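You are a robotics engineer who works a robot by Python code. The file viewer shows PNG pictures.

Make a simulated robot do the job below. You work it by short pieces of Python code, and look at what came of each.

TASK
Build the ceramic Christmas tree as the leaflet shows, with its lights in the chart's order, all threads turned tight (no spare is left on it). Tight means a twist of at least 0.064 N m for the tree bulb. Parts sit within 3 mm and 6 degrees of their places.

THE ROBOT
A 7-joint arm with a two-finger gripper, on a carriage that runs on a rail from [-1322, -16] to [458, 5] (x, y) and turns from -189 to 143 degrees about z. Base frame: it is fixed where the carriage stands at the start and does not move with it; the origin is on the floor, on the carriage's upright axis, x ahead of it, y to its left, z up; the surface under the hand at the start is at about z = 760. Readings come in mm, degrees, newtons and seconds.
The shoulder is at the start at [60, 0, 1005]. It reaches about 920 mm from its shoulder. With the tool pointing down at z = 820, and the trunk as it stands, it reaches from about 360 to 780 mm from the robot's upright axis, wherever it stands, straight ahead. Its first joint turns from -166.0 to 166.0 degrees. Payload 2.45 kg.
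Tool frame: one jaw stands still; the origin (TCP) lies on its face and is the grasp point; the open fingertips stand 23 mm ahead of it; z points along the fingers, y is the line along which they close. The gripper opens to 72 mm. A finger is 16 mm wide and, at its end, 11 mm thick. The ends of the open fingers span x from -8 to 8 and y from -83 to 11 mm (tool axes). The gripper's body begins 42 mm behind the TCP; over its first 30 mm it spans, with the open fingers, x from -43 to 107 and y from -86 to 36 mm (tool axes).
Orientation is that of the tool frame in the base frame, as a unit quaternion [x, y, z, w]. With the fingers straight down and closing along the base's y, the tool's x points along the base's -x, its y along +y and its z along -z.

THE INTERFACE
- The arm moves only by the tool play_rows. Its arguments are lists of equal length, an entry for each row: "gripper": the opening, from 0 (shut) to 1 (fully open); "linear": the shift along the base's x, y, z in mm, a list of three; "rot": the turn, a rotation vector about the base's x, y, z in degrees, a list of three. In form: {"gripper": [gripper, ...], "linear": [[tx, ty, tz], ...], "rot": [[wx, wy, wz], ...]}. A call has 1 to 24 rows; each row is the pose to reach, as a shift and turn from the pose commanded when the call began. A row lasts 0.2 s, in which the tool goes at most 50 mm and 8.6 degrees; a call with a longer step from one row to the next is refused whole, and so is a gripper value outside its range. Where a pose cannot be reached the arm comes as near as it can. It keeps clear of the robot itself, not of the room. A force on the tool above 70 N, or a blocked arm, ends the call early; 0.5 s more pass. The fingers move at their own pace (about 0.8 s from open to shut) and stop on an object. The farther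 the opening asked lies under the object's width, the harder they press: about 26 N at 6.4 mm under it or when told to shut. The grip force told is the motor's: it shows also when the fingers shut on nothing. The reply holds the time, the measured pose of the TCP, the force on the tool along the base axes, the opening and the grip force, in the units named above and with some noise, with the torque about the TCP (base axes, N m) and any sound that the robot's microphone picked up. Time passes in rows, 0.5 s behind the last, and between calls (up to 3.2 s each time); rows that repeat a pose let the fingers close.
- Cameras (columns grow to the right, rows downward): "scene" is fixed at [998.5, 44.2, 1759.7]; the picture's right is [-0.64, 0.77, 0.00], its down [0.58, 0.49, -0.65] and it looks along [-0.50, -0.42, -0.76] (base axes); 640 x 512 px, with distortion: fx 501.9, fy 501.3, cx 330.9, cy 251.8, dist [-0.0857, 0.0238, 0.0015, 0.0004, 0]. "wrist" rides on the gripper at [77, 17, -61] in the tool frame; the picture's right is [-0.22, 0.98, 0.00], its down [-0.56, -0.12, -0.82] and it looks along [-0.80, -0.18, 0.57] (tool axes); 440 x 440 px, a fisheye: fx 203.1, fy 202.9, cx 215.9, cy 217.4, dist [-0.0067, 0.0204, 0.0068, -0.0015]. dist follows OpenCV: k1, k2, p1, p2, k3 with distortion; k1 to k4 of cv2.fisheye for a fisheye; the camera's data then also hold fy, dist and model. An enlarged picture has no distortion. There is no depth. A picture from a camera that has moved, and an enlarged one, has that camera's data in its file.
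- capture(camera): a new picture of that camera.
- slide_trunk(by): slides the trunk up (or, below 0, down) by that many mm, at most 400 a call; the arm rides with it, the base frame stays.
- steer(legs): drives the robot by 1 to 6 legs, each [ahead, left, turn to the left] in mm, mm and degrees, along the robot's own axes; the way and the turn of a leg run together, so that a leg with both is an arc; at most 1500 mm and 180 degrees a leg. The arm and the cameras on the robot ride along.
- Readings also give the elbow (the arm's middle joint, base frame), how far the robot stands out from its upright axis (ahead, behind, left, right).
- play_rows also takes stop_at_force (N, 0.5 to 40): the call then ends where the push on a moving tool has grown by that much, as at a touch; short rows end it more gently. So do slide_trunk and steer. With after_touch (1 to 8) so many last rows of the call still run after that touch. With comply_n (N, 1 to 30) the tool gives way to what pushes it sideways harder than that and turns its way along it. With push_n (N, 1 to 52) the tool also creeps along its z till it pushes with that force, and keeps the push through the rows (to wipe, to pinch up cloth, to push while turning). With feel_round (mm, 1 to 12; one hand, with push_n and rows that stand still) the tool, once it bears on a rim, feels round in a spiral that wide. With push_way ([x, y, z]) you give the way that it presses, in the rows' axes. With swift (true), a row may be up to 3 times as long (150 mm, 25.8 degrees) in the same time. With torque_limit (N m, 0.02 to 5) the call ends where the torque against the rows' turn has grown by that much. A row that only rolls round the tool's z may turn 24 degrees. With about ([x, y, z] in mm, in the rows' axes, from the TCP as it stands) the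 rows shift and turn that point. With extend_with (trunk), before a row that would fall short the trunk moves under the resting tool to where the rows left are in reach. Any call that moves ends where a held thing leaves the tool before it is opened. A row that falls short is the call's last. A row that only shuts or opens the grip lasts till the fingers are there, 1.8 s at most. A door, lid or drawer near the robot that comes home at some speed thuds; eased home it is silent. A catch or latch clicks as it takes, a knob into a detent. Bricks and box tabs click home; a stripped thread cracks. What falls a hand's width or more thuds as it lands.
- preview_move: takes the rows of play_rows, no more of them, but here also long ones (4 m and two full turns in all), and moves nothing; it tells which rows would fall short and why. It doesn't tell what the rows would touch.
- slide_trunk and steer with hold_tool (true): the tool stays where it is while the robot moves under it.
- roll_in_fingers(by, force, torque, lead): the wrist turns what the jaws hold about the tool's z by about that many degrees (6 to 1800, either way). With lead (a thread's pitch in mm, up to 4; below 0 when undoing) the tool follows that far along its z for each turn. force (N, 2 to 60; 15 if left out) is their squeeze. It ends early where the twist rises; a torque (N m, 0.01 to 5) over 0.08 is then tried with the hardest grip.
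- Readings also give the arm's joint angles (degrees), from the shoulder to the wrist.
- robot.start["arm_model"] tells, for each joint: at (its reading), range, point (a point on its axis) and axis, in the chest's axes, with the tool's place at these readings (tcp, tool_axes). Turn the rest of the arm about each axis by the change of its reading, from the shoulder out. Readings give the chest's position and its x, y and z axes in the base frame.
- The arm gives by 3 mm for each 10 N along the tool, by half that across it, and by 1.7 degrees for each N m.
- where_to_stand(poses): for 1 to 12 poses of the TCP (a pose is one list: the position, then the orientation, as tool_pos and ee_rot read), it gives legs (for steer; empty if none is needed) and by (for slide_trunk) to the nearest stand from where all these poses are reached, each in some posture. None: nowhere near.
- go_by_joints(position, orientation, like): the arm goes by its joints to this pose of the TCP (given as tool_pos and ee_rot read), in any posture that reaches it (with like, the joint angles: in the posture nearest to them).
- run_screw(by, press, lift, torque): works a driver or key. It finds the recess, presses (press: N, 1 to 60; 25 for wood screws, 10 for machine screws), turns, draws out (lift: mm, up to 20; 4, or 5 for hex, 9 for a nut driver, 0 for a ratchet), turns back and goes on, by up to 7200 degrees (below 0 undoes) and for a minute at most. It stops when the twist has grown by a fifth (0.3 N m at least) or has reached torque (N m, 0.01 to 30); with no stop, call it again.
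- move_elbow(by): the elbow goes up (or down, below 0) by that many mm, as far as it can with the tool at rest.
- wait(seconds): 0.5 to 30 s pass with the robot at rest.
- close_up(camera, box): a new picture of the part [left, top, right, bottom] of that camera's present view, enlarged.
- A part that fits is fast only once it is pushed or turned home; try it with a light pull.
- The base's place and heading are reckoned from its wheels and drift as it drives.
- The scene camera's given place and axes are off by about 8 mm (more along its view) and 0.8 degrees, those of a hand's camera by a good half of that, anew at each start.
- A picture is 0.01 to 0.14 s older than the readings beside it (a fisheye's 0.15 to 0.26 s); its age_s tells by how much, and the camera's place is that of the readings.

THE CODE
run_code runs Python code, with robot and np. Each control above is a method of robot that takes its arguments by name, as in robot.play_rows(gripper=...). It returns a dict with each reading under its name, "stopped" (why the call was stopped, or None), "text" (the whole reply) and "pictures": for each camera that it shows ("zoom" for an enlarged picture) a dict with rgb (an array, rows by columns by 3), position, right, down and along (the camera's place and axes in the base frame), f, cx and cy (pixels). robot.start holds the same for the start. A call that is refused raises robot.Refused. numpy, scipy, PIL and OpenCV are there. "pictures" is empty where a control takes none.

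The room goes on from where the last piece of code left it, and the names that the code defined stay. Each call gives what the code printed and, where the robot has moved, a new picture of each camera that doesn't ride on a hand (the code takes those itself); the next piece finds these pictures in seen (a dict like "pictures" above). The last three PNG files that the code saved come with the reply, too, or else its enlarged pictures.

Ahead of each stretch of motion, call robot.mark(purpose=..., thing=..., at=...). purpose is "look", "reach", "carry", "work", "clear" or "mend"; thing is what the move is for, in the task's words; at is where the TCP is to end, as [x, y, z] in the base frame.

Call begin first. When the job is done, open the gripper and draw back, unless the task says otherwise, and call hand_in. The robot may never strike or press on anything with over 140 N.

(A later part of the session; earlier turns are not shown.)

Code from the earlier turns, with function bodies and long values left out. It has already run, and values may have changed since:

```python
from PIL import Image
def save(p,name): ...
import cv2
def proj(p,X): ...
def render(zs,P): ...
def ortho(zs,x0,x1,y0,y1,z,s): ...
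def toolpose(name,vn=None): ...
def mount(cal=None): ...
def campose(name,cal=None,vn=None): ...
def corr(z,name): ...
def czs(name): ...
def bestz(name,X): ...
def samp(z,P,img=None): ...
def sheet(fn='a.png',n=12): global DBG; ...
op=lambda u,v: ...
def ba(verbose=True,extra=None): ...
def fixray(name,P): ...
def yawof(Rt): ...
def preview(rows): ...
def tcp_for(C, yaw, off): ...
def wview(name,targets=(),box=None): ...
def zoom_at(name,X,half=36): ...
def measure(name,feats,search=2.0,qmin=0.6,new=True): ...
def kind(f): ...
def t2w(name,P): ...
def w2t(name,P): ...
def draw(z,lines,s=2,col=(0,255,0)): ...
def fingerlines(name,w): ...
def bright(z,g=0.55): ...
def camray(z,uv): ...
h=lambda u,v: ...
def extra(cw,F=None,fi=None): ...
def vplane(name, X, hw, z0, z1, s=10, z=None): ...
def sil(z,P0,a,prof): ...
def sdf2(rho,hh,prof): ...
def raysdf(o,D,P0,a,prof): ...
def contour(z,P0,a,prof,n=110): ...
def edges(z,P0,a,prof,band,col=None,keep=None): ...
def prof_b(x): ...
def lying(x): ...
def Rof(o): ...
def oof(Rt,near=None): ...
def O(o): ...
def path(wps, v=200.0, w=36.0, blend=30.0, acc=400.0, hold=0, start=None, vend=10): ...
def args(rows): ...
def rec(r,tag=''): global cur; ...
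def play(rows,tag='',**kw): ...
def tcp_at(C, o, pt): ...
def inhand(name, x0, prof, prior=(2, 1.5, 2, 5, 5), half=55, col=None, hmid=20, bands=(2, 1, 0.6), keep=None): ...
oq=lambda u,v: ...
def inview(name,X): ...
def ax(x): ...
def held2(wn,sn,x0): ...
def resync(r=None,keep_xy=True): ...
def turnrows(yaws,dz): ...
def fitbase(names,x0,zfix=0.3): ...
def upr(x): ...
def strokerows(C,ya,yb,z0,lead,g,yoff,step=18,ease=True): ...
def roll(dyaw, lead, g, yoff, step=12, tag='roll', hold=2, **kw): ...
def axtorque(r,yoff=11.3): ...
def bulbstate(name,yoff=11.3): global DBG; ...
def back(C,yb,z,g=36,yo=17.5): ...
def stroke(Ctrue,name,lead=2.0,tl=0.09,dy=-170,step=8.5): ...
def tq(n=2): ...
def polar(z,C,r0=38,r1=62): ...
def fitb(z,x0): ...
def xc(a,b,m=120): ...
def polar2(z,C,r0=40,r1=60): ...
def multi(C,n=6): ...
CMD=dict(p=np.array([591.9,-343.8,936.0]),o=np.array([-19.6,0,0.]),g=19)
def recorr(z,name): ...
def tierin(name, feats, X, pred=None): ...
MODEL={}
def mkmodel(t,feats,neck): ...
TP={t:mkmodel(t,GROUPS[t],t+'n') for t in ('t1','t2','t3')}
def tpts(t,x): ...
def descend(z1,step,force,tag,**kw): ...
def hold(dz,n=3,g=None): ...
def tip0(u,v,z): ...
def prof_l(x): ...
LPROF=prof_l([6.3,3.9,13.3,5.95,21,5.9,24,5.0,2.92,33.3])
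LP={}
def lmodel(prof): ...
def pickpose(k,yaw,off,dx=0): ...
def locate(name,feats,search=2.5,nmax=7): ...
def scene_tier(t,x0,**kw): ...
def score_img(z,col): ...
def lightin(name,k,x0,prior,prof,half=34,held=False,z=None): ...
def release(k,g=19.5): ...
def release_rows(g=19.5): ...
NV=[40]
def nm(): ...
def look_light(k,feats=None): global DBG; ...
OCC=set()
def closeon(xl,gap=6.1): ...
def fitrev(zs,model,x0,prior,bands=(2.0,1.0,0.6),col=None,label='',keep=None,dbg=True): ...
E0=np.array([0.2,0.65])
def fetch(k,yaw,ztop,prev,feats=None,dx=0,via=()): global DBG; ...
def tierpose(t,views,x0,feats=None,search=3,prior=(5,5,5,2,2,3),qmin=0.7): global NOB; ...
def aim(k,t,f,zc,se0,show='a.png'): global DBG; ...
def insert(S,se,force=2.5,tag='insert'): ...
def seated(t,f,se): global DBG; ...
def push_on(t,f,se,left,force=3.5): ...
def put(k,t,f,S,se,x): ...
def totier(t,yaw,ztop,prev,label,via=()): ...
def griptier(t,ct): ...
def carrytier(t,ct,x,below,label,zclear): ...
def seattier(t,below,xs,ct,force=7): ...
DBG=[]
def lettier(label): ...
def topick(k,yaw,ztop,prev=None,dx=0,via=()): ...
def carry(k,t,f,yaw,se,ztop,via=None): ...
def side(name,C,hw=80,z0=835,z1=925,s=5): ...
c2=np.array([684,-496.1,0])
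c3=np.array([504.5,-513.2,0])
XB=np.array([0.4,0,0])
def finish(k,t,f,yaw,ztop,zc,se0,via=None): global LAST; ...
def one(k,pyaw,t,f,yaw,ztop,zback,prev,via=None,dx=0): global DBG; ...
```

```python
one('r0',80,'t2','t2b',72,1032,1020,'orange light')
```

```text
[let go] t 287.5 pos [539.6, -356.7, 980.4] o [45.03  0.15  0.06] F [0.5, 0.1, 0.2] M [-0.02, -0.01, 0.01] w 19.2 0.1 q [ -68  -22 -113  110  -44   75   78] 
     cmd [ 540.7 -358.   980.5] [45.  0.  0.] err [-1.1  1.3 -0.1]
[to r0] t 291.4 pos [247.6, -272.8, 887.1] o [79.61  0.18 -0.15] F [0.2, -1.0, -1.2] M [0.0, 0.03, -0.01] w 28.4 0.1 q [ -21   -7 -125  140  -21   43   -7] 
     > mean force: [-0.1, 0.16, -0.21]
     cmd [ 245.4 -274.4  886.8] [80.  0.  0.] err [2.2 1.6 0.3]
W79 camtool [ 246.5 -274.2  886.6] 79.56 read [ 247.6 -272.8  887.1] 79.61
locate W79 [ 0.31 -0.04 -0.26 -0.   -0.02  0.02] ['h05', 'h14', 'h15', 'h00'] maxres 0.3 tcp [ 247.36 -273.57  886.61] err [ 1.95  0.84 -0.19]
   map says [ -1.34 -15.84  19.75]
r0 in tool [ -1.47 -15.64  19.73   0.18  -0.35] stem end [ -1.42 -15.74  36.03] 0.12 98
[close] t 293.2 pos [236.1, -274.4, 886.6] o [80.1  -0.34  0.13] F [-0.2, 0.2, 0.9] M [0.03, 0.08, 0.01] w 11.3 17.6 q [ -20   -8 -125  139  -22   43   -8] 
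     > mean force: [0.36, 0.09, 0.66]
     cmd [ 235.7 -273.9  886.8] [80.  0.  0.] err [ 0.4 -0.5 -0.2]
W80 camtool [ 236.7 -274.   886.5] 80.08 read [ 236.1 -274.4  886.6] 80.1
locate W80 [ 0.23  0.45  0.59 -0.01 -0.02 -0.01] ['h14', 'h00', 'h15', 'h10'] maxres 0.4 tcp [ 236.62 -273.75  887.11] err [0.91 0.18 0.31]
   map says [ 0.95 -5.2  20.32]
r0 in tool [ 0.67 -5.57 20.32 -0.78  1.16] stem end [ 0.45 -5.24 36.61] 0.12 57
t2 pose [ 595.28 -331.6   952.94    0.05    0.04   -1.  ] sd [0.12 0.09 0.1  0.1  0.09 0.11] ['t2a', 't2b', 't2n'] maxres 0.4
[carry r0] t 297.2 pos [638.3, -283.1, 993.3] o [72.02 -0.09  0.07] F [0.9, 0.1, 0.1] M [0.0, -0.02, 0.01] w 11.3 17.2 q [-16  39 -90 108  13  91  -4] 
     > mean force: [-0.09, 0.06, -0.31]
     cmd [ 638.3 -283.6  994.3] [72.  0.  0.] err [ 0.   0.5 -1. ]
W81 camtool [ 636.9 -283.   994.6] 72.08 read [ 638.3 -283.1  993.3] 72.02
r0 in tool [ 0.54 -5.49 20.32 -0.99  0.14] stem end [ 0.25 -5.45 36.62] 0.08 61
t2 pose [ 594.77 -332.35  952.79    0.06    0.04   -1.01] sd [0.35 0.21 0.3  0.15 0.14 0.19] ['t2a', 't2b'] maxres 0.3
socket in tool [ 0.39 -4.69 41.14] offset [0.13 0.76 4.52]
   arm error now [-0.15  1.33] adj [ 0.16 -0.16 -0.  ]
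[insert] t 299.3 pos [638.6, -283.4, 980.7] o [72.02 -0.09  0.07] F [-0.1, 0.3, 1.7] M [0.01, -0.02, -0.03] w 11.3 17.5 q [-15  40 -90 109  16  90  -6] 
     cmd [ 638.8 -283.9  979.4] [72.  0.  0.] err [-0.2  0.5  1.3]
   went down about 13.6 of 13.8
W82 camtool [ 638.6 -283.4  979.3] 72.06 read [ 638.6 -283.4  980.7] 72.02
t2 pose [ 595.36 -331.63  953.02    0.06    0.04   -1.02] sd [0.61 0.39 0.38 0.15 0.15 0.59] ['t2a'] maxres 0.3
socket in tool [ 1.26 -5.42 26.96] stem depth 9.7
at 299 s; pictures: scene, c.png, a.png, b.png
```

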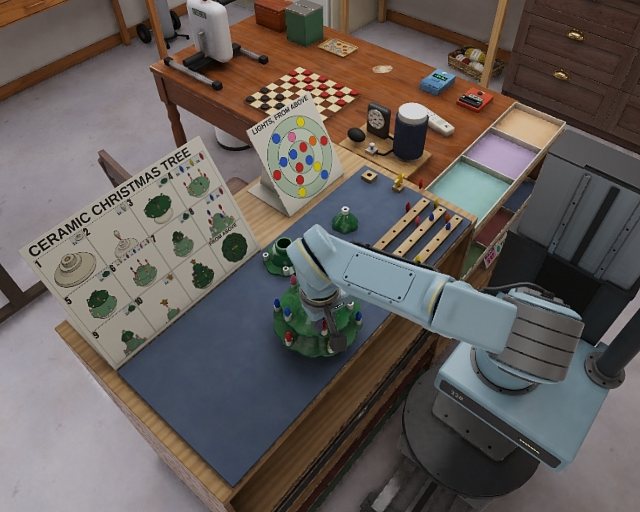

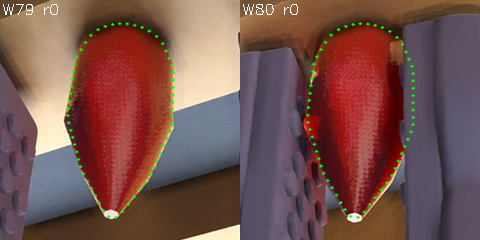

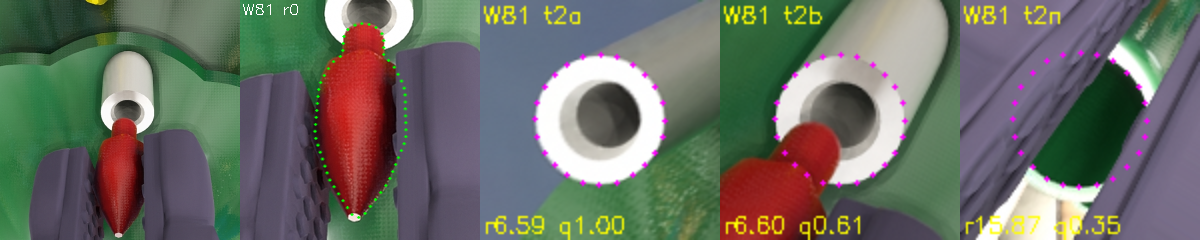

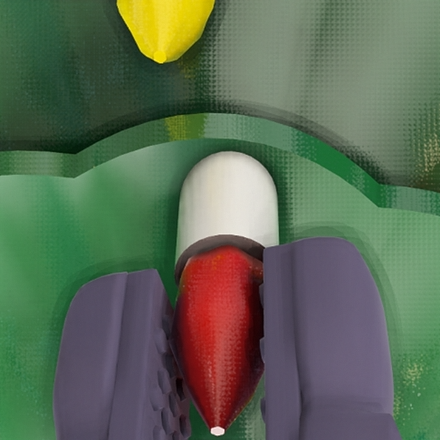

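```python
one('y0',92,'t2','t2a',108,1015,1026,'red light')
```

```text
[let go] t 300.5 pos [642.6, -284.6, 980.0] o [72.02 -0.09  0.07] F [-0.2, -0.7, 0.6] M [0.0, -0.02, -0.02] w 19.1 0.1 q [-15  40 -89 108  16  90  -5] 
     cmd [ 641.8 -284.9  980.9] [72.  0.  0.] err [ 0.8  0.3 -0.9]
[to y0] t 304.2 pos [334.3, -270.4, 886.8] o [91.94  0.08 -0.24] F [0.4, 0.4, 0.3] M [0.02, 0.01, -0.04] w 28.3 0.0 q [ -21   -8 -106  142  -23   42    2] 
     > mean force: [0.03, -0.56, 0.37]
     cmd [ 335.4 -270.3  886.8] [92.  0.  0.] err [-1.1 -0.1  0. ]
W83 camtool [ 334.8 -268.6  886.2] 91.81 read [ 334.3 -270.4  886.8] 91.94
locate W83 [ 0.82 -0.03  0.21 -0.03 -0.02  0.02] ['h05', 'h15', 'h14', 'h12', 'h25'] maxres 0.4 tcp [ 335.36 -269.53  886.7 ] err [-0.06  0.81 -0.1 ]
   map says [ -0.88 -14.05  19.84]
y0 in tool [ -0.88 -13.87  19.8   -0.68  -0.11] stem end [ -1.07 -13.9   36.1 ] 0.15 93
[close] t 306.0 pos [325.6, -269.6, 886.2] o [91.78  0.16 -0.16] F [0.1, -0.3, 0.6] M [-0.02, 0.0, 0.0] w 11.2 17.2 q [ -19   -8 -106  142  -23   42    0] 
     > mean force: [0.18, -0.22, 0.31]
     cmd [ 327.6 -271.4  886.8] [92.  0.  0.] err [-2.   1.8 -0.6]
W84 camtool [ 327.4 -271.3  887.6] 91.76 read [ 325.6 -269.6  886.2] 91.78
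locate W84 [ 0.98  0.04  0.66 -0.02  0.01  0.02] ['h05', 'h15', 'h12'] maxres 0.5 tcp [ 327.47 -270.42  887.58] err [-0.12  0.99  0.78]
   map says [-0.27 -6.12 20.76]
y0 in tool [-0.5  -5.29 20.77 -1.6  -0.03] stem end [-0.95 -5.3  37.06] 0.16 57
t2 pose [ 595.31 -331.58  952.94    0.05    0.04   -0.86] sd [0.14 0.12 0.1  0.1  0.1  0.19] ['t2a', 't2n'] maxres 0.3
[carry y0] t 309.0 pos [563.6, -276.5, 995.2] o [107.82   0.19   0.14] F [-0.6, 0.4, -1.8] M [0.0, -0.02, -0.01] w 11.2 17.1 q [-21  23 -90 117   3  77 -30] 
     > mean force: [0.32, -0.2, -0.26]
     cmd [ 563.2 -277.8  994.8] [108.   0.   0.] err [0.4 1.3 0.4]
W85 camtool [ 562.5 -276.6  995.9] 107.74 read [ 563.6 -276.5  995.2] 107.82
y0 in tool [-0.5  -5.39 20.77 -1.95 -1.59] stem end [-1.05 -5.84 37.05] 0.07 66
t2 pose [ 595.46 -330.79  952.69    0.06    0.04   -1.  ] sd [0.58 0.55 0.51 0.15 0.15 0.62] ['t2a'] maxres 0.4
socket in tool [-0.59 -4.51 42.82] offset [0.47 1.33 5.77]
   arm error now [-0.39  0.34] adj [-0.04 -0.2   0.  ]
[insert] t 311.3 pos [563.5, -277.3, 981.3] o [107.82   0.16  -0.03] F [0.2, 0.6, 1.5] M [-0.01, -0.05, -0.01] w 11.2 16.9 q [-19  24 -88 118   6  75 -30] STOP: stopped in row 9: the force on the tool changed by as much as was asked; the commanded pose now lies on the row's line, as far along as the tool got
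     > stopped in row 9: the force on the tool changed by as much as was asked; the commanded pose now lies on the row's line, as far along as the tool got
     cmd [ 564.3 -277.4  978.6] [108.   0.   0.] err [-0.8  0.1  2.7]
   went down about 13.5 of 15.1
W86 camtool [ 563.2 -276.   979.9] 107.78 read [ 563.5 -277.3  981.3] 107.82
t2 pose [ 595.31 -331.58  952.94    0.05    0.04   -0.86] sd [1.   1.   0.5  0.15 0.15 0.7 ] [] maxres None
socket in tool [-1.12 -5.37 27.6 ] stem depth 9.4
at 311 s; pictures: scene, c.png, a.png, b.png
```

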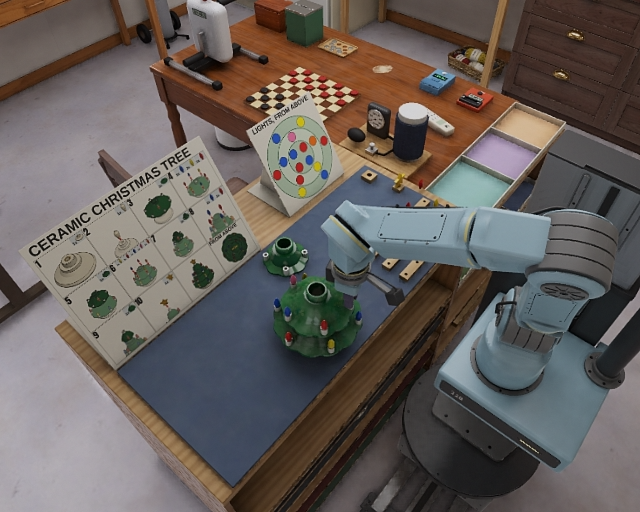

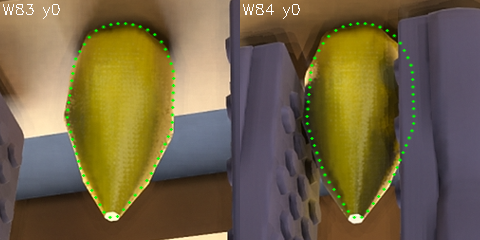

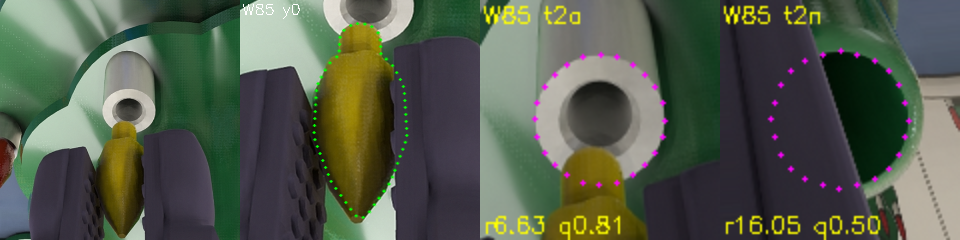

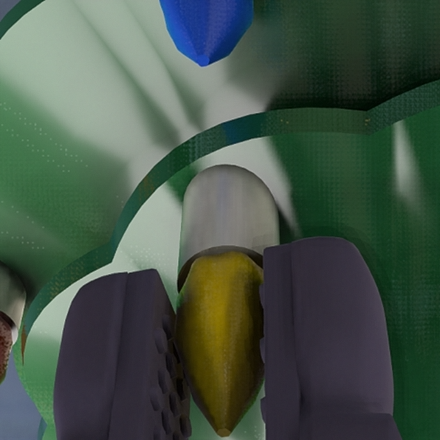

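```python
def totier(t,yaw,ztop,prev,label,via=()):
    P=CMD['p'].copy()
    y0=CMD['o'][0]; c=TP[t]; T=tcp_at([c[0],c[1],c[2]+44.0],yaw,[0,-29,0])-np.r_[E0,0]
    Pr=release_rows()[-1]
    zt=max(ztop,P[2]+44)
    wps=[(np.r_[Pr[:2],zt],y0,None,110)]+[(v,y0+(yaw-y0)*0.6,58) for v in via]+[(np.r_[T[:2],T[2]+70],yaw,58),(T+[0,0,22],yaw,None,75),(T,yaw,None,45)]
    rows=path(wps,blend=[16]+[40]*len(via)+[24,5],hold=2,start=dict(p=Pr[:3],o=Pr[3:6],g=Pr[6]))
    pv=robot.preview_move(**args(rows[np.unique(np.linspace(0,len(rows)-1,min(24,len(rows))).round().astype(int))]))['text']; print(pv)
    assert 'every row' in pv
    robot.mark(purpose='clear',thing=prev,at=(P+[0,0,28]).round(1).tolist())
    play(release_rows(),'let go')
    robot.mark(purpose='reach',thing=label,at=tcp_at([c[0],c[1],c[2]+44],yaw,[0,-21,0]).round(1).tolist())
    return play(rows,'to '+t)
r=totier('t3',106,1028,'yellow light','small tier',via=[np.array([540,-440,1028])])
name=nm(); p=wview(name); DBG=[]
x=tierpose('t3',[name],TP['t3'],prior=(2,2,2,.2,.2,1)); ct=w2t(name,x[:3]); print('centre in tool',ct.round(2))
xs=scene_tier('t2',TP['t2'],feats=['t2n'],prior=(3,3,.05,.05,.05,.1)); sheet()
Image.fromarray(np.hstack([cv2.resize(p['rgb'],(512,512)),zoom_at('S9',np.array([596,-333,935]),46)['rgb']])).save('b.png')
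```

```text
every row is in reach
[let go] t 312.4 pos [566.2, -276.1, 981.4] o [107.82   0.16  -0.03] F [-1.2, -0.1, 0.1] M [0.03, 0.0, 0.0] w 19.2 0.1 q [-19  24 -88 118   6  75 -30] 
     cmd [ 567.3 -276.4  982.3] [108.   0.   0.] err [-1.1  0.3 -0.9]
[to t3] t 315.8 pos [531.7, -505.1, 914.7] o [105.85   0.34   0.12] F [-0.8, 0.1, -0.3] M [-0.01, 0.02, 0.05] w 58.2 0.1 q [ 34  46 -61  89  17  84 -52] 
     > mean force: [-0.24, 0.07, 0.26]
     cmd [ 532.2 -505.9  915.1] [106.   0.   0.] err [-0.5  0.8 -0.4]
W87 camtool [ 530.4 -504.3  915. ] 105.84 read [ 531.7 -505.1  914.7] 105.85
t3 pose [ 504.39 -513.17  871.12    0.04    0.11    0.68] sd [0.08 0.09 0.15 0.19 0.14 0.14] ['t3a', 't3b', 't3n'] maxres 0.5
centre in tool [ -1.12 -27.9   43.75]
t2 pose [ 595.32 -331.66  952.94    0.05    0.04   -0.86] sd [0.16 0.16 0.05 0.05 0.05 0.1 ] ['t2n'] maxres 0.4
at 316 s; pictures: scene, a.png, b.png
```

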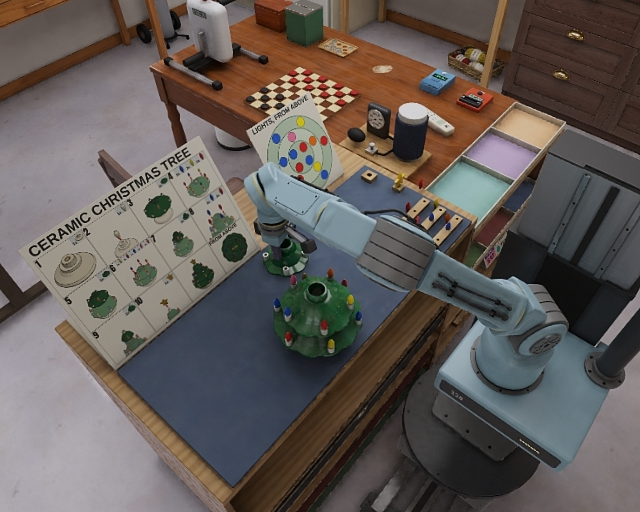

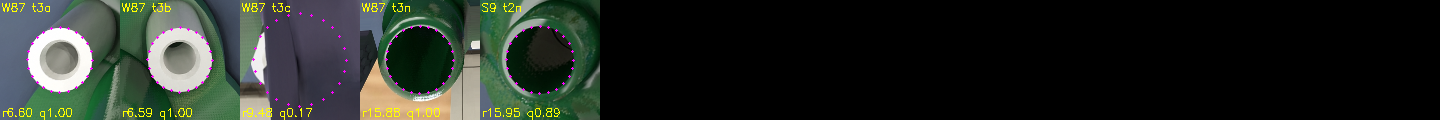

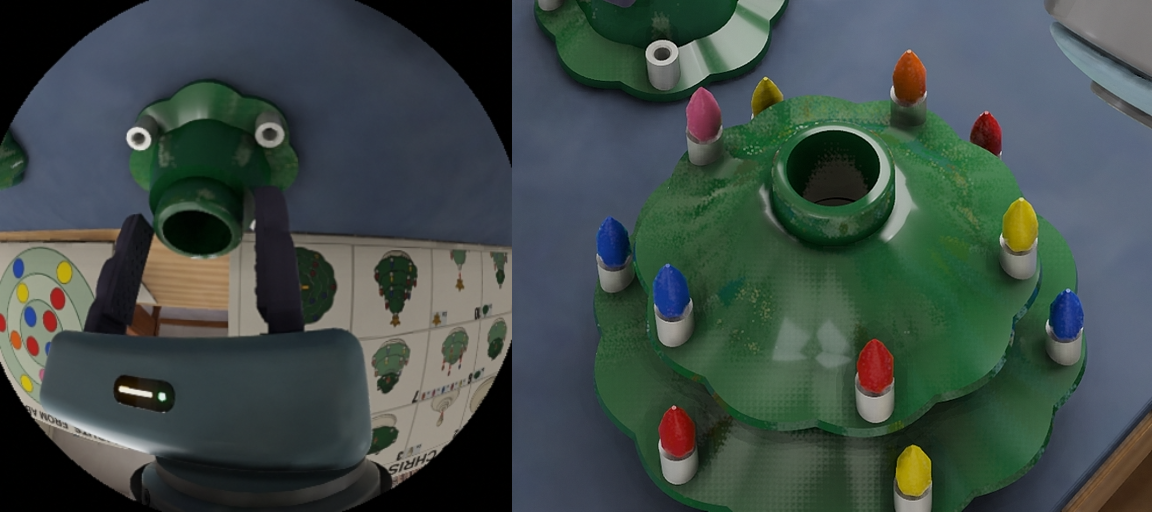

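```python
def griptier(t,ct):
    Rt=Rof(CMD['o']); d=Rt@np.array([ct[0]*0.7,ct[1]+20.8,ct[2]-43.8]); P=CMD['p'].copy(); o=CMD['o'].copy()
    r=play([np.r_[P+d*0.4,o,50],np.r_[P+d*0.85,o,50],np.r_[P+d,o,50]]+[np.r_[P+d,o,34]]*3,'grip '+t); assert 40.5<r['width']<42.5
    name=nm(); wview(name); x=tierpose(t,[name],TP[t],prior=(2,2,2,.5,.5,1.5)); c=w2t(name,x[:3]); print('centre in tool',c.round(2))
    return c,x
ct,x=griptier('t3',ct); DBG=[]
x[5]-=0.5
x,xs,name=carrytier('t3',ct,x,'t2','small tier',1025); sheet()
```

```text
[grip t3] t 317.7 pos [523.6, -508.4, 914.5] o [105.85   0.34   0.12] F [-0.1, -0.3, 0.0] M [-0.01, 0.0, -0.01] w 40.6 25.4 q [ 34  46 -61  88  17  84 -52] 
     > mean force: [-0.83, -0.25, 0.29]
     cmd [ 525.6 -508.6  915.1] [106.   0.   0.] err [-2.   0.2 -0.6]
W88 camtool [ 523.4 -507.7  913.7] 105.8 read [ 523.6 -508.4  914.5] 105.85
t3 pose [ 503.92 -513.63  870.29    0.07    0.14    0.69] sd [0.09 0.09 0.23 0.41 0.21 0.16] ['t3a', 't3b', 't3n'] maxres 0.6
centre in tool [ -0.32 -20.34  43.82]
18 every row is in reach
[carry t3] t 321.5 pos [614.0, -327.1, 1058.9] o [104.79   0.21  -0.27] F [0.7, -0.5, -2.4] M [0.01, -0.04, -0.03] w 40.6 25.6 q [ -6  26 -78  96  -2  95 -30] 
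     > mean force: [-0.11, -0.21, -1.94]
     cmd [ 614.9 -326.  1061.8] [105.   0.   0.] err [-0.9 -1.1 -2.9]
W89 camtool [ 614.7 -326.8 1060.1] 104.67 read [ 614.  -327.1 1058.9] 104.79
t3 pose [ 594.87 -332.25 1015.4     0.27   -0.13   -0.41] sd [0.1  0.1  0.32 0.63 0.26 0.19] ['t3a', 't3b', 't3n'] maxres 0.6
centre in tool [ -0.32 -20.34  43.99]
t3 pose [ 594.39 -331.57 1015.53    0.26   -0.13   -0.44] sd [0.26 0.25 0.46 0.08 0.08 0.13] ['t3a', 't3b', 't3c'] maxres 0.4
at 322 s; pictures: scene, b.png, a.png
```

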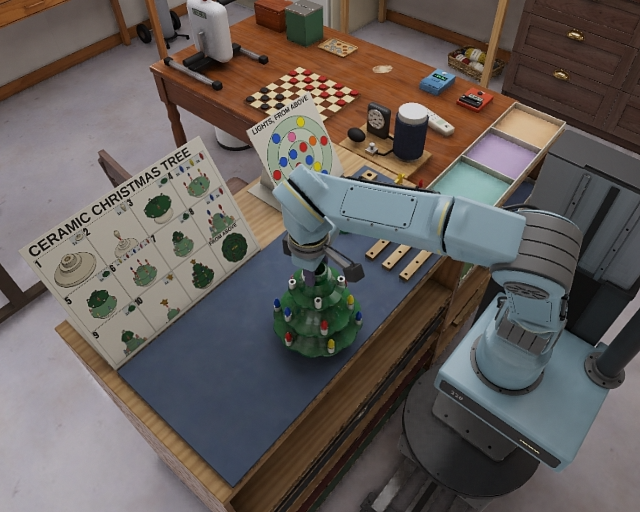

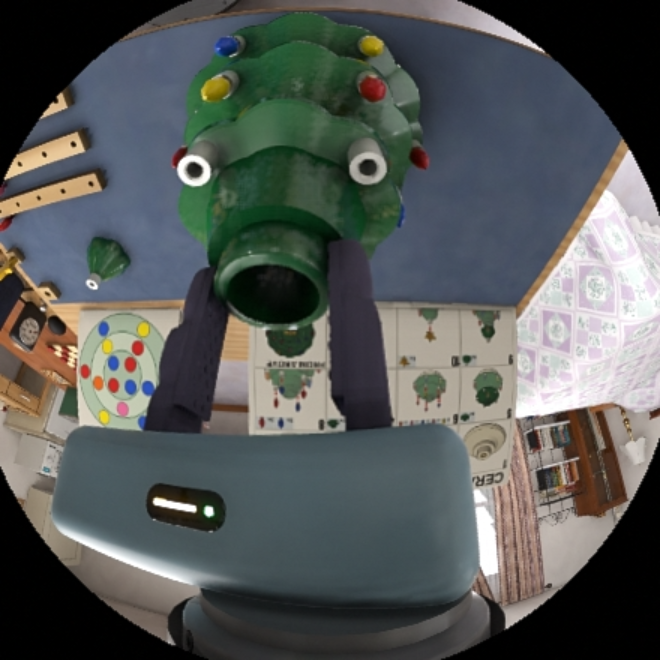

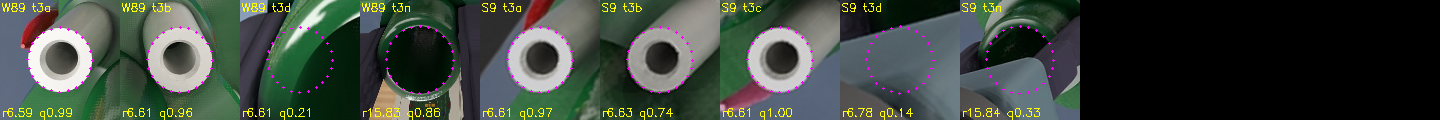

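```python
def seattier(t,below,xs,ct,force=7):
    b=TP[below]; P=CMD['p'].copy(); P[:2]+=(b[:2]-xs[:2])*0.9; drop=xs[2]-(b[2]+42)
    zs=list(P[2]-np.array([1,2.5,4.5,7]))+list(P[2]-np.arange(10,drop+0.5,3.5))+[P[2]-drop-1.5,P[2]-drop-3,P[2]-drop-4]
    r=play([np.r_[P[:2],z,CMD['o'],CMD['g']] for z in zs],'seat '+t,stop_at_force=force)
    if r['stopped']: CMD['p'][2]=r['tool_pos'][2]-0.5
    name=nm(); wview(name)
    x=tierpose(t,[name],np.r_[t2w(name,ct)[0],0,0,b[5]],prior=(2,2,2,1,1,1.5)); x2=scene_tier(t,x,prior=(2,2,1,.08,.08,1))
    print('   above the lower tier by',round(x[2]-b[2],1),round(x2[2]-b[2],1)); return x2
xs=seattier('t3','t2',xs,ct); DBG=[]
save(zoom_at('S9',np.array([596,-333,965]),46),'a.png')
```

```text
[seat t3] t 324.4 pos [615.2, -325.9, 1038.5] o [104.79   0.3   -0.2 ] F [1.2, 0.4, 0.3] M [-0.02, 0.01, -0.01] w 40.6 25.3 q [ -6  27 -78  99   0  91 -30] STOP: stopped in row 11: the force on the tool changed by as much as was asked; the commanded pose now lies on the row's line, as far along as the tool got
     > stopped in row 11: the force on the tool changed by as much as was asked; the commanded pose now lies on the row's line, as far along as the tool got
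     cmd [ 615.7 -326.  1037.2] [105.   0.   0.] err [-0.5  0.1  1.3]
W90 camtool [ 615.5 -325.  1038.7] 104.66 read [ 615.2 -325.9 1038.5] 104.79
t3 pose [ 595.76 -330.68  994.58    0.32    0.07   -0.39] sd [0.1  0.1  0.32 0.63 0.26 0.19] ['t3a', 't3b', 't3n'] maxres 0.5
t3 pose [ 595.74 -330.69  995.11    0.31    0.07   -0.49] sd [0.41 0.39 0.77 0.08 0.08 0.13] ['t3a', 't3b', 't3c'] maxres 0.6
   above the lower tier by 41.6 42.2
at 324 s; pictures: scene, a.png
```

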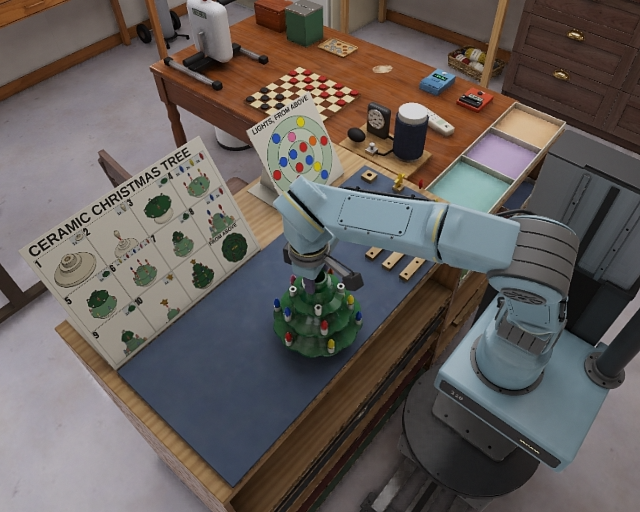

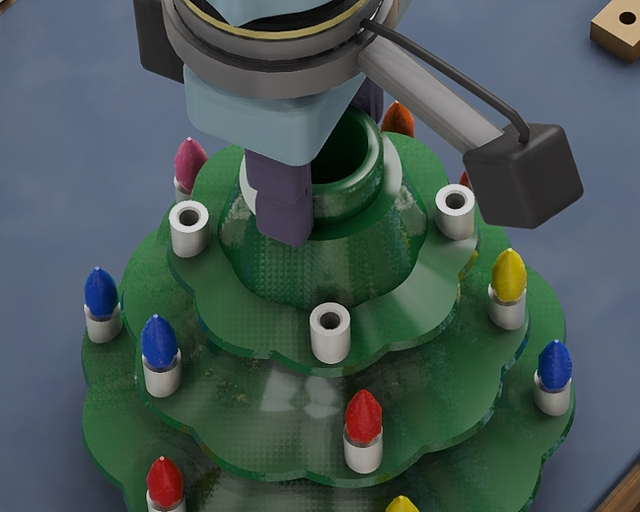

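```python
robot.mark(purpose='carry',thing='small tier',at=(CMD['p']+[0,-2,0]).round(1).tolist())
P=CMD['p'].copy(); o=CMD['o'].copy()
r=play([np.r_[P+[0,-0.8,0.2],o,34],np.r_[P+[0,-1.6,0.2],o,34],np.r_[P+[0,-2.1,0.2],o,34],np.r_[P+[0,-2.1,0.2],o,34]],'centre')
xs=scene_tier('t3',np.r_[xs[:2]+[0,-1.5],994.95,0.2,0,xs[5]],prior=(2,2,.1,.2,.2,1)); DBG=[]
```

```text
[centre] t 325.3 pos [614.0, -327.3, 1038.1] o [104.79   0.3   -0.2 ] F [0.0, 0.2, -0.8] M [0.04, 0.02, 0.0] w 40.6 25.5 q [ -5  27 -78  99   0  91 -30] 
     cmd [ 615.7 -328.1 1038.2] [105.   0.   0.] err [-1.7  0.8 -0.1]
t3 pose [ 594.64 -332.74  994.96    0.15    0.02   -0.41] sd [0.1  0.1  0.1  0.18 0.18 0.15] ['t3a', 't3b', 't3c'] maxres 0.5
at 325 s; pictures: scene, 982_zoom.png, 983_zoom.png
```

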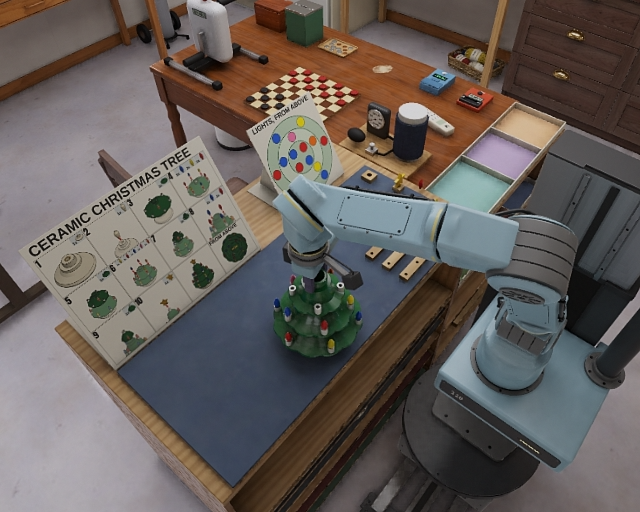

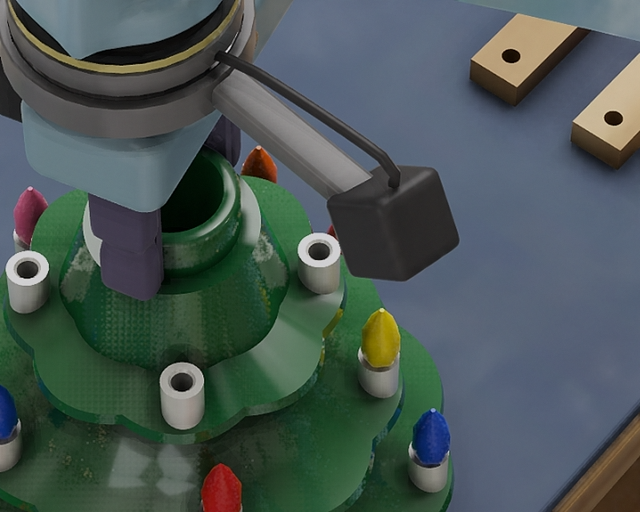

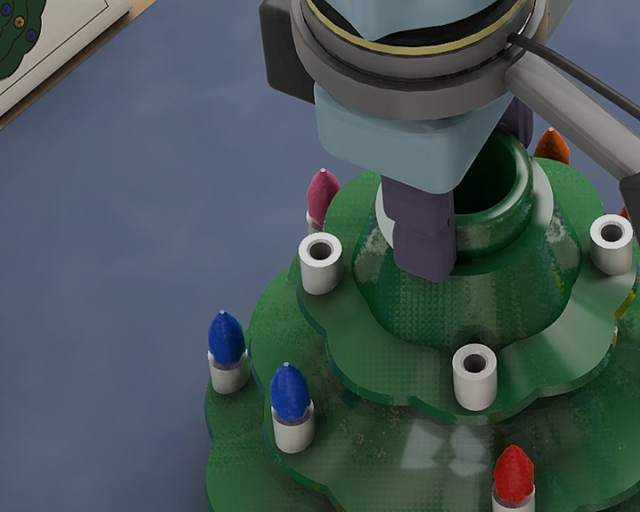

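```python
P=CMD['p'].copy(); o=CMD['o'].copy(); ty=Rof(o)[:,1]
robot.mark(purpose='clear',thing='small tier',at=(P+ty*4+[0,0,25]).round(1).tolist())
play([np.r_[P+ty*0.8,o,34],np.r_[P+ty*1.2,o,52],np.r_[P+ty*2.5+[0,0,0.5],o,52],np.r_[P+ty*5+[0,0,4],o,52]],'let go')
zc,se0=fetch('r3',90,1072,None,dx=1.5)
TP['t3']=scene_tier('t3',np.r_[xs[:2],994.95,0,0,xs[5]],prior=(2,2,.3,.3,.3,2)); sheet('b.png')
name=f'W{NV[0]}'
print(inview(name,np.array([596,-333,852])), proj(corr(VIEWS[name]['pic'],name),[596,-333,852]))
```

```text
[let go] t 326.8 pos [620.2, -326.1, 1044.6] o [104.79   0.3   -0.2 ] F [-0.2, 0.3, 0.5] M [-0.03, -0.01, 0.05] w 51.8 0.1 q [ -5  27 -77  98   0  92 -29] 
     cmd [ 620.5 -326.8 1042.2] [105.   0.   0.] err [-0.3  0.7  2.4]
[to r3] t 331.1 pos [204.6, -388.0, 885.0] o [89.84 -0.08  0.08] F [0.5, 0.1, 0.4] M [0.0, 0.02, -0.03] w 27.3 0.1 q [ 62  30 -61 119  19  59 -68] 
     > mean force: [-0.42, 0.25, 0.04]
     cmd [ 205.3 -388.8  884.4] [90.  0.  0.] err [-0.7  0.8  0.6]
W91 camtool [ 204.  -388.2  884.2] 89.76 read [ 204.6 -388.   885. ] 89.84
locate W91 [ 0.2   0.38  0.64  0.01 -0.01 -0.01] ['h12', 'h21', 'h10', 'h20', 'h24'] maxres 0.5 tcp [ 204.51 -387.7   885.23] err [-0.77  1.07  0.84]
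   map says [  0.39 -13.19  20.86]
r3 in tool [  0.37 -13.26  20.89  -0.39   0.12] stem end [  0.26 -13.23  37.19] 0.1 73
[close] t 333.0 pos [198.9, -389.4, 885.7] o [89.76  0.    0.  ] F [-0.5, 0.1, 0.8] M [-0.02, 0.02, 0.0] w 11.1 26.1 q [ 63  31 -60 118  19  59 -69] 
     > mean force: [-0.04, 0.36, 0.36]
     cmd [ 198.2 -389.7  884.4] [90.  0.  0.] err [0.7 0.3 1.3]
W92 camtool [ 198.2 -389.3  884.8] 89.75 read [ 198.9 -389.4  885.7] 89.76
locate W92 [ 0.09  0.38 -0.18 -0.   -0.01 -0.  ] ['h12', 'h21', 'h10', 'h20', 'h24'] maxres 0.5 tcp [ 198.62 -388.99  885.09] err [0.47 0.69 0.69]
   map says [ 1.67 -7.31 20.71]
r3 in tool [ 1.74 -5.51 20.71 -0.08 -0.24] stem end [ 1.72 -5.57 37.01] 0.11 47
t3 pose [ 595.36 -332.83  994.94   -0.04    0.05   -0.25] sd [0.17 0.16 0.29 0.17 0.17 0.13] ['t3a', 't3b', 't3c', 't3n'] maxres 0.4
False [[575.19011069 108.94519706]]
at 333 s; pictures: scene, c.png, b.png
```

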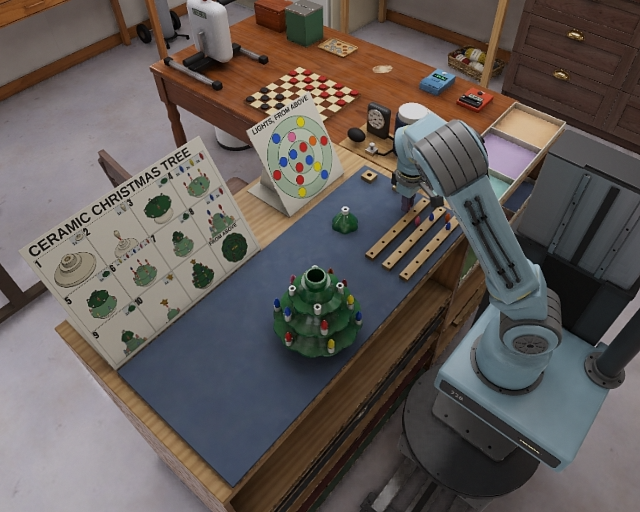

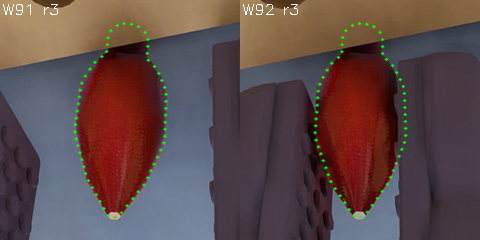

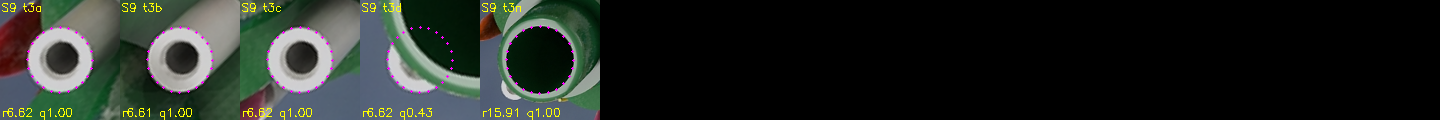

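```python
finish('r3','t3','t3d',35,1062,zc,se0)
```

```text
[carry r3] t 336.7 pos [564.1, -369.5, 1035.8] o [34.66  0.03  0.11] F [-0.6, -0.1, 1.0] M [0.0, -0.02, -0.02] w 11.1 25.7 q [  3  45 -97  98  10 108   7] 
     > mean force: [0.26, -0.13, -0.52]
     cmd [ 564.7 -370.9 1036.7] [35.  0.  0.] err [-0.6  1.4 -0.9]
W93 camtool [ 564.7 -369.  1036.3] 34.61 read [ 564.1 -369.5 1035.8] 34.66
r3 in tool [ 1.4  -5.6  20.71 -1.55 -0.9 ] stem end [ 0.96 -5.86 37.  ] 0.09 58
t3 pose [ 595.02 -332.63  993.9     0.02    0.01   -0.29] sd [0.08 0.07 0.16 0.13 0.13 0.09] ['t3a', 't3b', 't3c', 't3d', 't3n'] maxres 0.5
socket in tool [ 1.78 -4.81 42.14] offset [0.82 1.05 5.14]
   arm error now [0.05 1.4 ] adj [ 0.09 -0.21  0.  ]
[insert] t 338.7 pos [565.2, -371.1, 1022.3] o [34.66  0.03  0.11] F [0.7, -0.1, 2.9] M [0.01, -0.02, 0.0] w 11.1 25.3 q [  3  46 -96 100  12 106   7] 
     cmd [ 565.6 -371.3 1021.2] [35.  0.  0.] err [-0.4  0.2  1.1]
   went down about 14.4 of 14.4
W94 camtool [ 564.5 -370.2 1023. ] 34.62 read [ 565.2 -371.1 1022.3] 34.66
t3 pose [ 594.98 -333.14  995.23   -0.05    0.02   -0.07] sd [0.14 0.14 0.22 0.14 0.15 0.25] ['t3c', 't3n'] maxres 0.3
socket in tool [ 1.91 -5.61 27.38] stem depth 9.6
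at 339 s; pictures: scene, a.png, b.png
```

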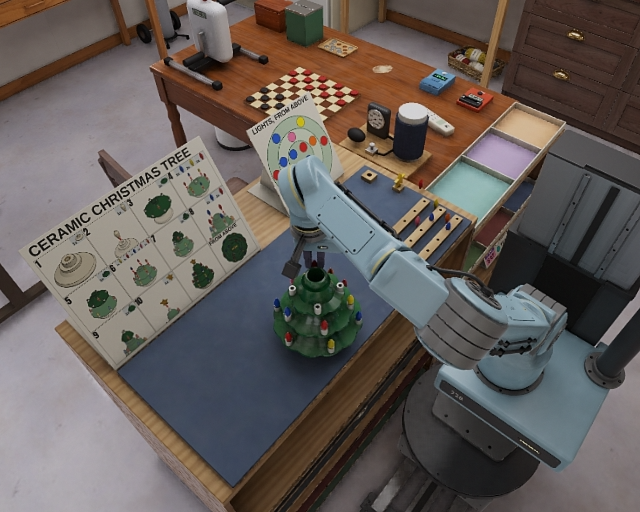

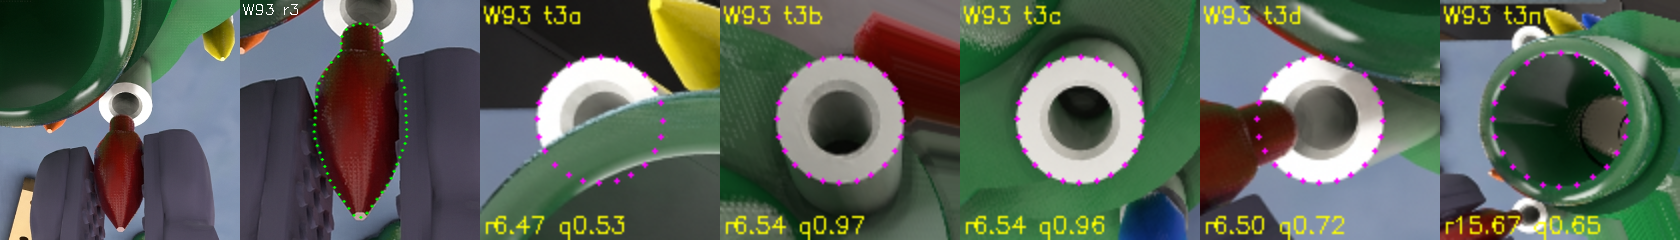

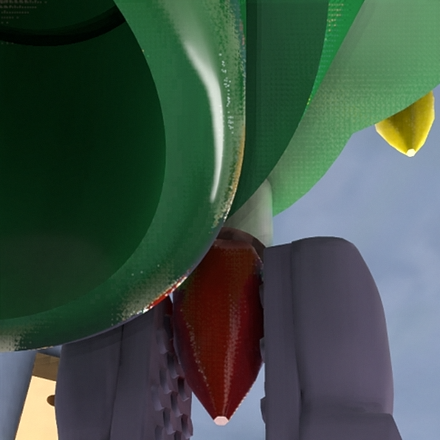

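```python
one('b1',105,'t3','t3c',125,1076,1064,'red light')
```

```text
[let go] t 339.8 pos [567.3, -373.8, 1022.9] o [34.66  0.03  0.11] F [0.1, 0.1, 1.2] M [0.02, 0.02, -0.02] w 19.1 0.0 q [  4  46 -96  99  12 107   7] 
     cmd [ 567.5 -373.9 1022.7] [35.  0.  0.] err [-0.2  0.1  0.2]
[to b1] t 344.3 pos [200.0, -315.8, 886.6] o [104.63   0.34   0.12] F [0.2, 0.0, 0.8] M [0.0, 0.01, -0.02] w 28.0 0.1 q [ 60  21 -64 130  14  50 -80] 
     > mean force: [0.22, 0.12, 0.15]
     cmd [ 200.8 -316.8  886.8] [105.   0.   0.] err [-0.8  1.  -0.2]
W95 camtool [ 200.4 -315.8  886.2] 104.49 read [ 200.  -315.8  886.6] 104.63
locate W95 [ 0.29 -0.17 -0.45 -0.02 -0.01 -0.  ] ['h00', 'h12', 'h10', 'h21'] maxres 0.4 tcp [ 200.47 -315.97  885.93] err [-0.37  0.85 -0.87]
   map says [ -1.13 -13.83  19.15]
b1 in tool [ -1.38 -13.47  19.16  -0.53   0.95] stem end [ -1.53 -13.2   35.45] 0.17 62
[close] t 346.0 pos [192.5, -320.6, 888.4] o [104.54   0.34   0.12] F [-0.6, 0.3, 0.0] M [-0.02, 0.0, 0.02] w 11.2 18.0 q [ 61  22 -63 129  14  51 -81] 
     > mean force: [-0.83, 0.16, -0.05]
     cmd [ 193.8 -319.8  886.8] [105.   0.   0.] err [-1.3 -0.8  1.6]
W96 camtool [ 194.3 -319.5  887.4] 104.5 read [ 192.5 -320.6  888.4] 104.54
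locate W96 [ 0.29  0.61 -0.78 -0.   -0.01 -0.  ] ['h00', 'h12', 'h10', 'h21', 'h20'] maxres 0.4 tcp [ 193.68 -319.41  887.14] err [-0.13  0.41  0.34]
   map says [ 0.49 -6.4  20.36]
b1 in tool [ 0.11 -5.67 20.35  0.11  0.72] stem end [ 0.14 -5.47 36.65] 0.12 59
t3 pose [ 595.03 -332.89  994.94   -0.04    0.05   -0.18] sd [0.09 0.08 0.1  0.09 0.09 0.11] ['t3a', 't3b', 't3c', 't3n'] maxres 0.3
[carry b1] t 350.3 pos [631.2, -363.9, 1036.5] o [124.82   0.25   0.26] F [0.0, 0.3, -0.2] M [-0.01, -0.01, 0.03] w 11.2 18.1 q [ 11  25 -57  92  -6  90 -42] 
     > mean force: [-0.35, 0.0, 0.08]
     cmd [ 631.3 -362.7 1036.3] [125.   0.   0.] err [-0.1 -1.2  0.2]
W97 camtool [ 629.9 -362.9 1036.9] 124.91 read [ 631.2 -363.9 1036.5] 124.82
b1 in tool [-0.17 -5.77 20.36 -1.    0.09] stem end [-0.45 -5.74 36.65] 0.1 55
t3 pose [ 595.03 -333.23  995.5    -0.06    0.01   -0.18] sd [0.07 0.07 0.16 0.12 0.12 0.11] ['t3a', 't3b', 't3c', 't3n'] maxres 0.4
socket in tool [ 0.64 -3.94 41.18] offset [1.09 1.8  4.53]
   arm error now [-0.75 -0.35] adj [-0.08 -0.4   0.  ]
[insert] t 352.1 pos [631.4, -360.8, 1029.3] o [124.82   0.25   0.26] F [-0.4, -0.1, -0.4] M [-0.01, -0.01, 0.01] w 11.2 17.9 q [ 10  25 -57  93  -5  88 -42] STOP: stopped in row 6: the force on the tool changed by as much as was asked; the commanded pose now lies on the row's line, as far along as the tool got
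     > stopped in row 6: the force on the tool changed by as much as was asked; the commanded pose now lies on the row's line, as far along as the tool got
     cmd [ 632.1 -361.4 1021.4] [125.   0.   0.] err [-0.7  0.6  7.9]
   went down about 7.0 of 13.8
W98 camtool [ 631.2 -361.1 1030.3] 124.66 read [ 631.4 -360.8 1029.3] 124.82
t3 pose [ 594.3  -332.71  995.14   -0.05    0.05    0.49] sd [0.08 0.07 0.17 0.14 0.12 0.12] ['t3a', 't3b', 't3n'] maxres 0.4
socket in tool [ 0.04 -5.76 34.69] stem depth 2.0
[push on] t 353.4 pos [631.6, -360.9, 1021.5] o [124.82   0.25   0.26] F [0.3, -0.3, 1.1] M [0.02, -0.04, 0.03] w 11.2 18.6 q [ 11  25 -57  94  -4  87 -41] 
     cmd [ 632.1 -361.4 1020.6] [125.   0.   0.] err [-0.5  0.5  0.9]
W99 camtool [ 632.5 -361.4 1022.4] 124.8 read [ 631.6 -360.9 1021.5] 124.82
t3 pose [ 594.93 -332.76  995.13   -0.04    0.05    0.59] sd [0.08 0.07 0.16 0.14 0.12 0.12] ['t3a', 't3b', 't3n'] maxres 0.4
socket in tool [ 0.24 -5.76 26.86] stem depth 9.8
at 353 s; pictures: scene, c.png, a.png, b.png
```

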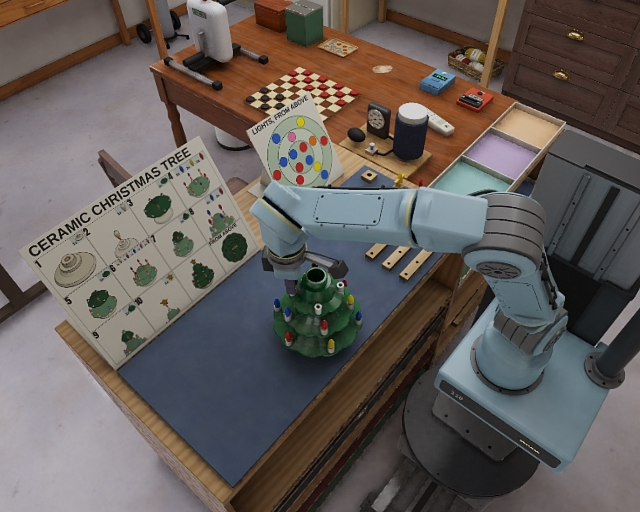

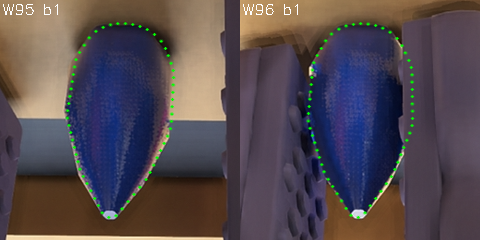

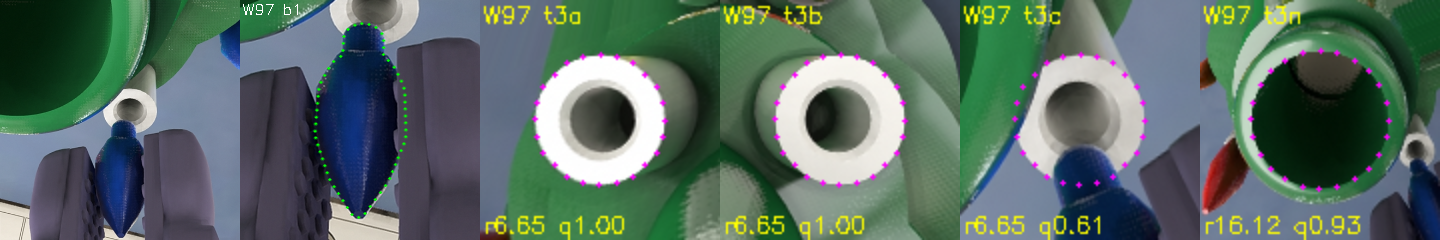

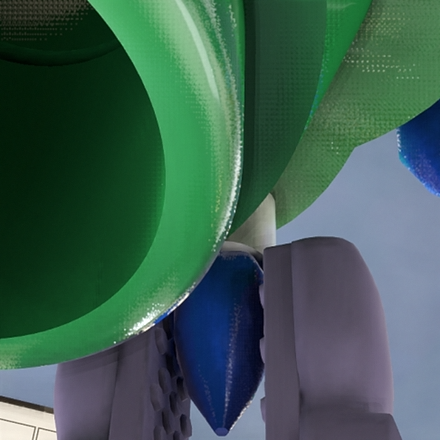

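```python
oS=campose('S')[0]; d=LP['r4'][:3]-oS; d/=np.linalg.norm(d)
pics=[corr(VIEWS[n]['pic'],n) for n in ('W1','W2','W91','W92','W95','W48')]
for zz in np.arange(848,868,2.):
    X=oS+d*(zz-oS[2])/d[2]
    sc=[]
    for p in pics:
        uv=proj(p,X)[0]
        if np.hypot(uv[0]-216,uv[1]-217)>235 or not(2<uv[0]<437): sc.append(np.nan); continue
        Pp=X+np.array([[0,0,h] for h in (-6,-3,0,3,6,9)]); sc.append(samp(p,Pp,score_img(p,'red')[...,0]).mean())
    print(zz,X.round(1),np.round(sc))
```

```text
848.0 [  82.2 -418.9  848. ] [ 78. 158. 131. 128.  91. 125.]
850.0 [  84.2 -417.9  850. ] [ 93. 158. 136. 131. 114. 127.]
852.0 [  86.2 -416.8  852. ] [108. 157. 136. 133. 127. 130.]
854.0 [  88.2 -415.8  854. ] [130. 154. 135. 136. 132. 133.]
856.0 [  90.3 -414.7  856. ] [146. 151. 137. 136. 138. 133.]
858.0 [  92.3 -413.7  858. ] [146. 147. 137. 135. 137. 134.]
860.0 [  94.3 -412.7  860. ] [128. 142. 135. 133. 122. 134.]
862.0 [  96.3 -411.6  862. ] [ 62. 139. 134. 130.  94. 134.]
864.0 [  98.4 -410.6  864. ] [ 25. 134. 129. 127.  53. 128.]
866.0 [ 100.4 -409.6  866. ] [ 22. 127. 123. 122.  30. 119.]
at 353 s; pictures: none, as the robot has not moved
```

```python
X=np.array([90.3,-414.7,856.]); DBG=[]
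zs_=[bestz('S',X)[0],bestz('W1',X)[0],pics[1],pics[2],pics[4]]
x,md,n=fitrev(zs_[:2],lmodel(LPROF),[*X,0,0],[3,3,3,.3,.3],label='r4',bands=(2.5,1.8,1,.6),col='red'); print(x.round(2),md,n)
x2,md,n=fitrev(zs_,lmodel(LPROF),x,[3,3,3,.3,.3],label='r4',bands=(1.8,1,.8),col='red'); print(x2.round(2),md,n)
sheet(n=7)
Image.fromarray(ortho(czs('S'),50,200,-500,-370,840,6)).save('b.png')
```

```text
[  90.06 -414.93  855.77   -0.     -0.3 ] 0.16642956431290867 162
[  90.08 -414.73  856.32    0.02   -0.72] 0.3175516450639958 254
at 353 s; pictures: a.png, b.png
```

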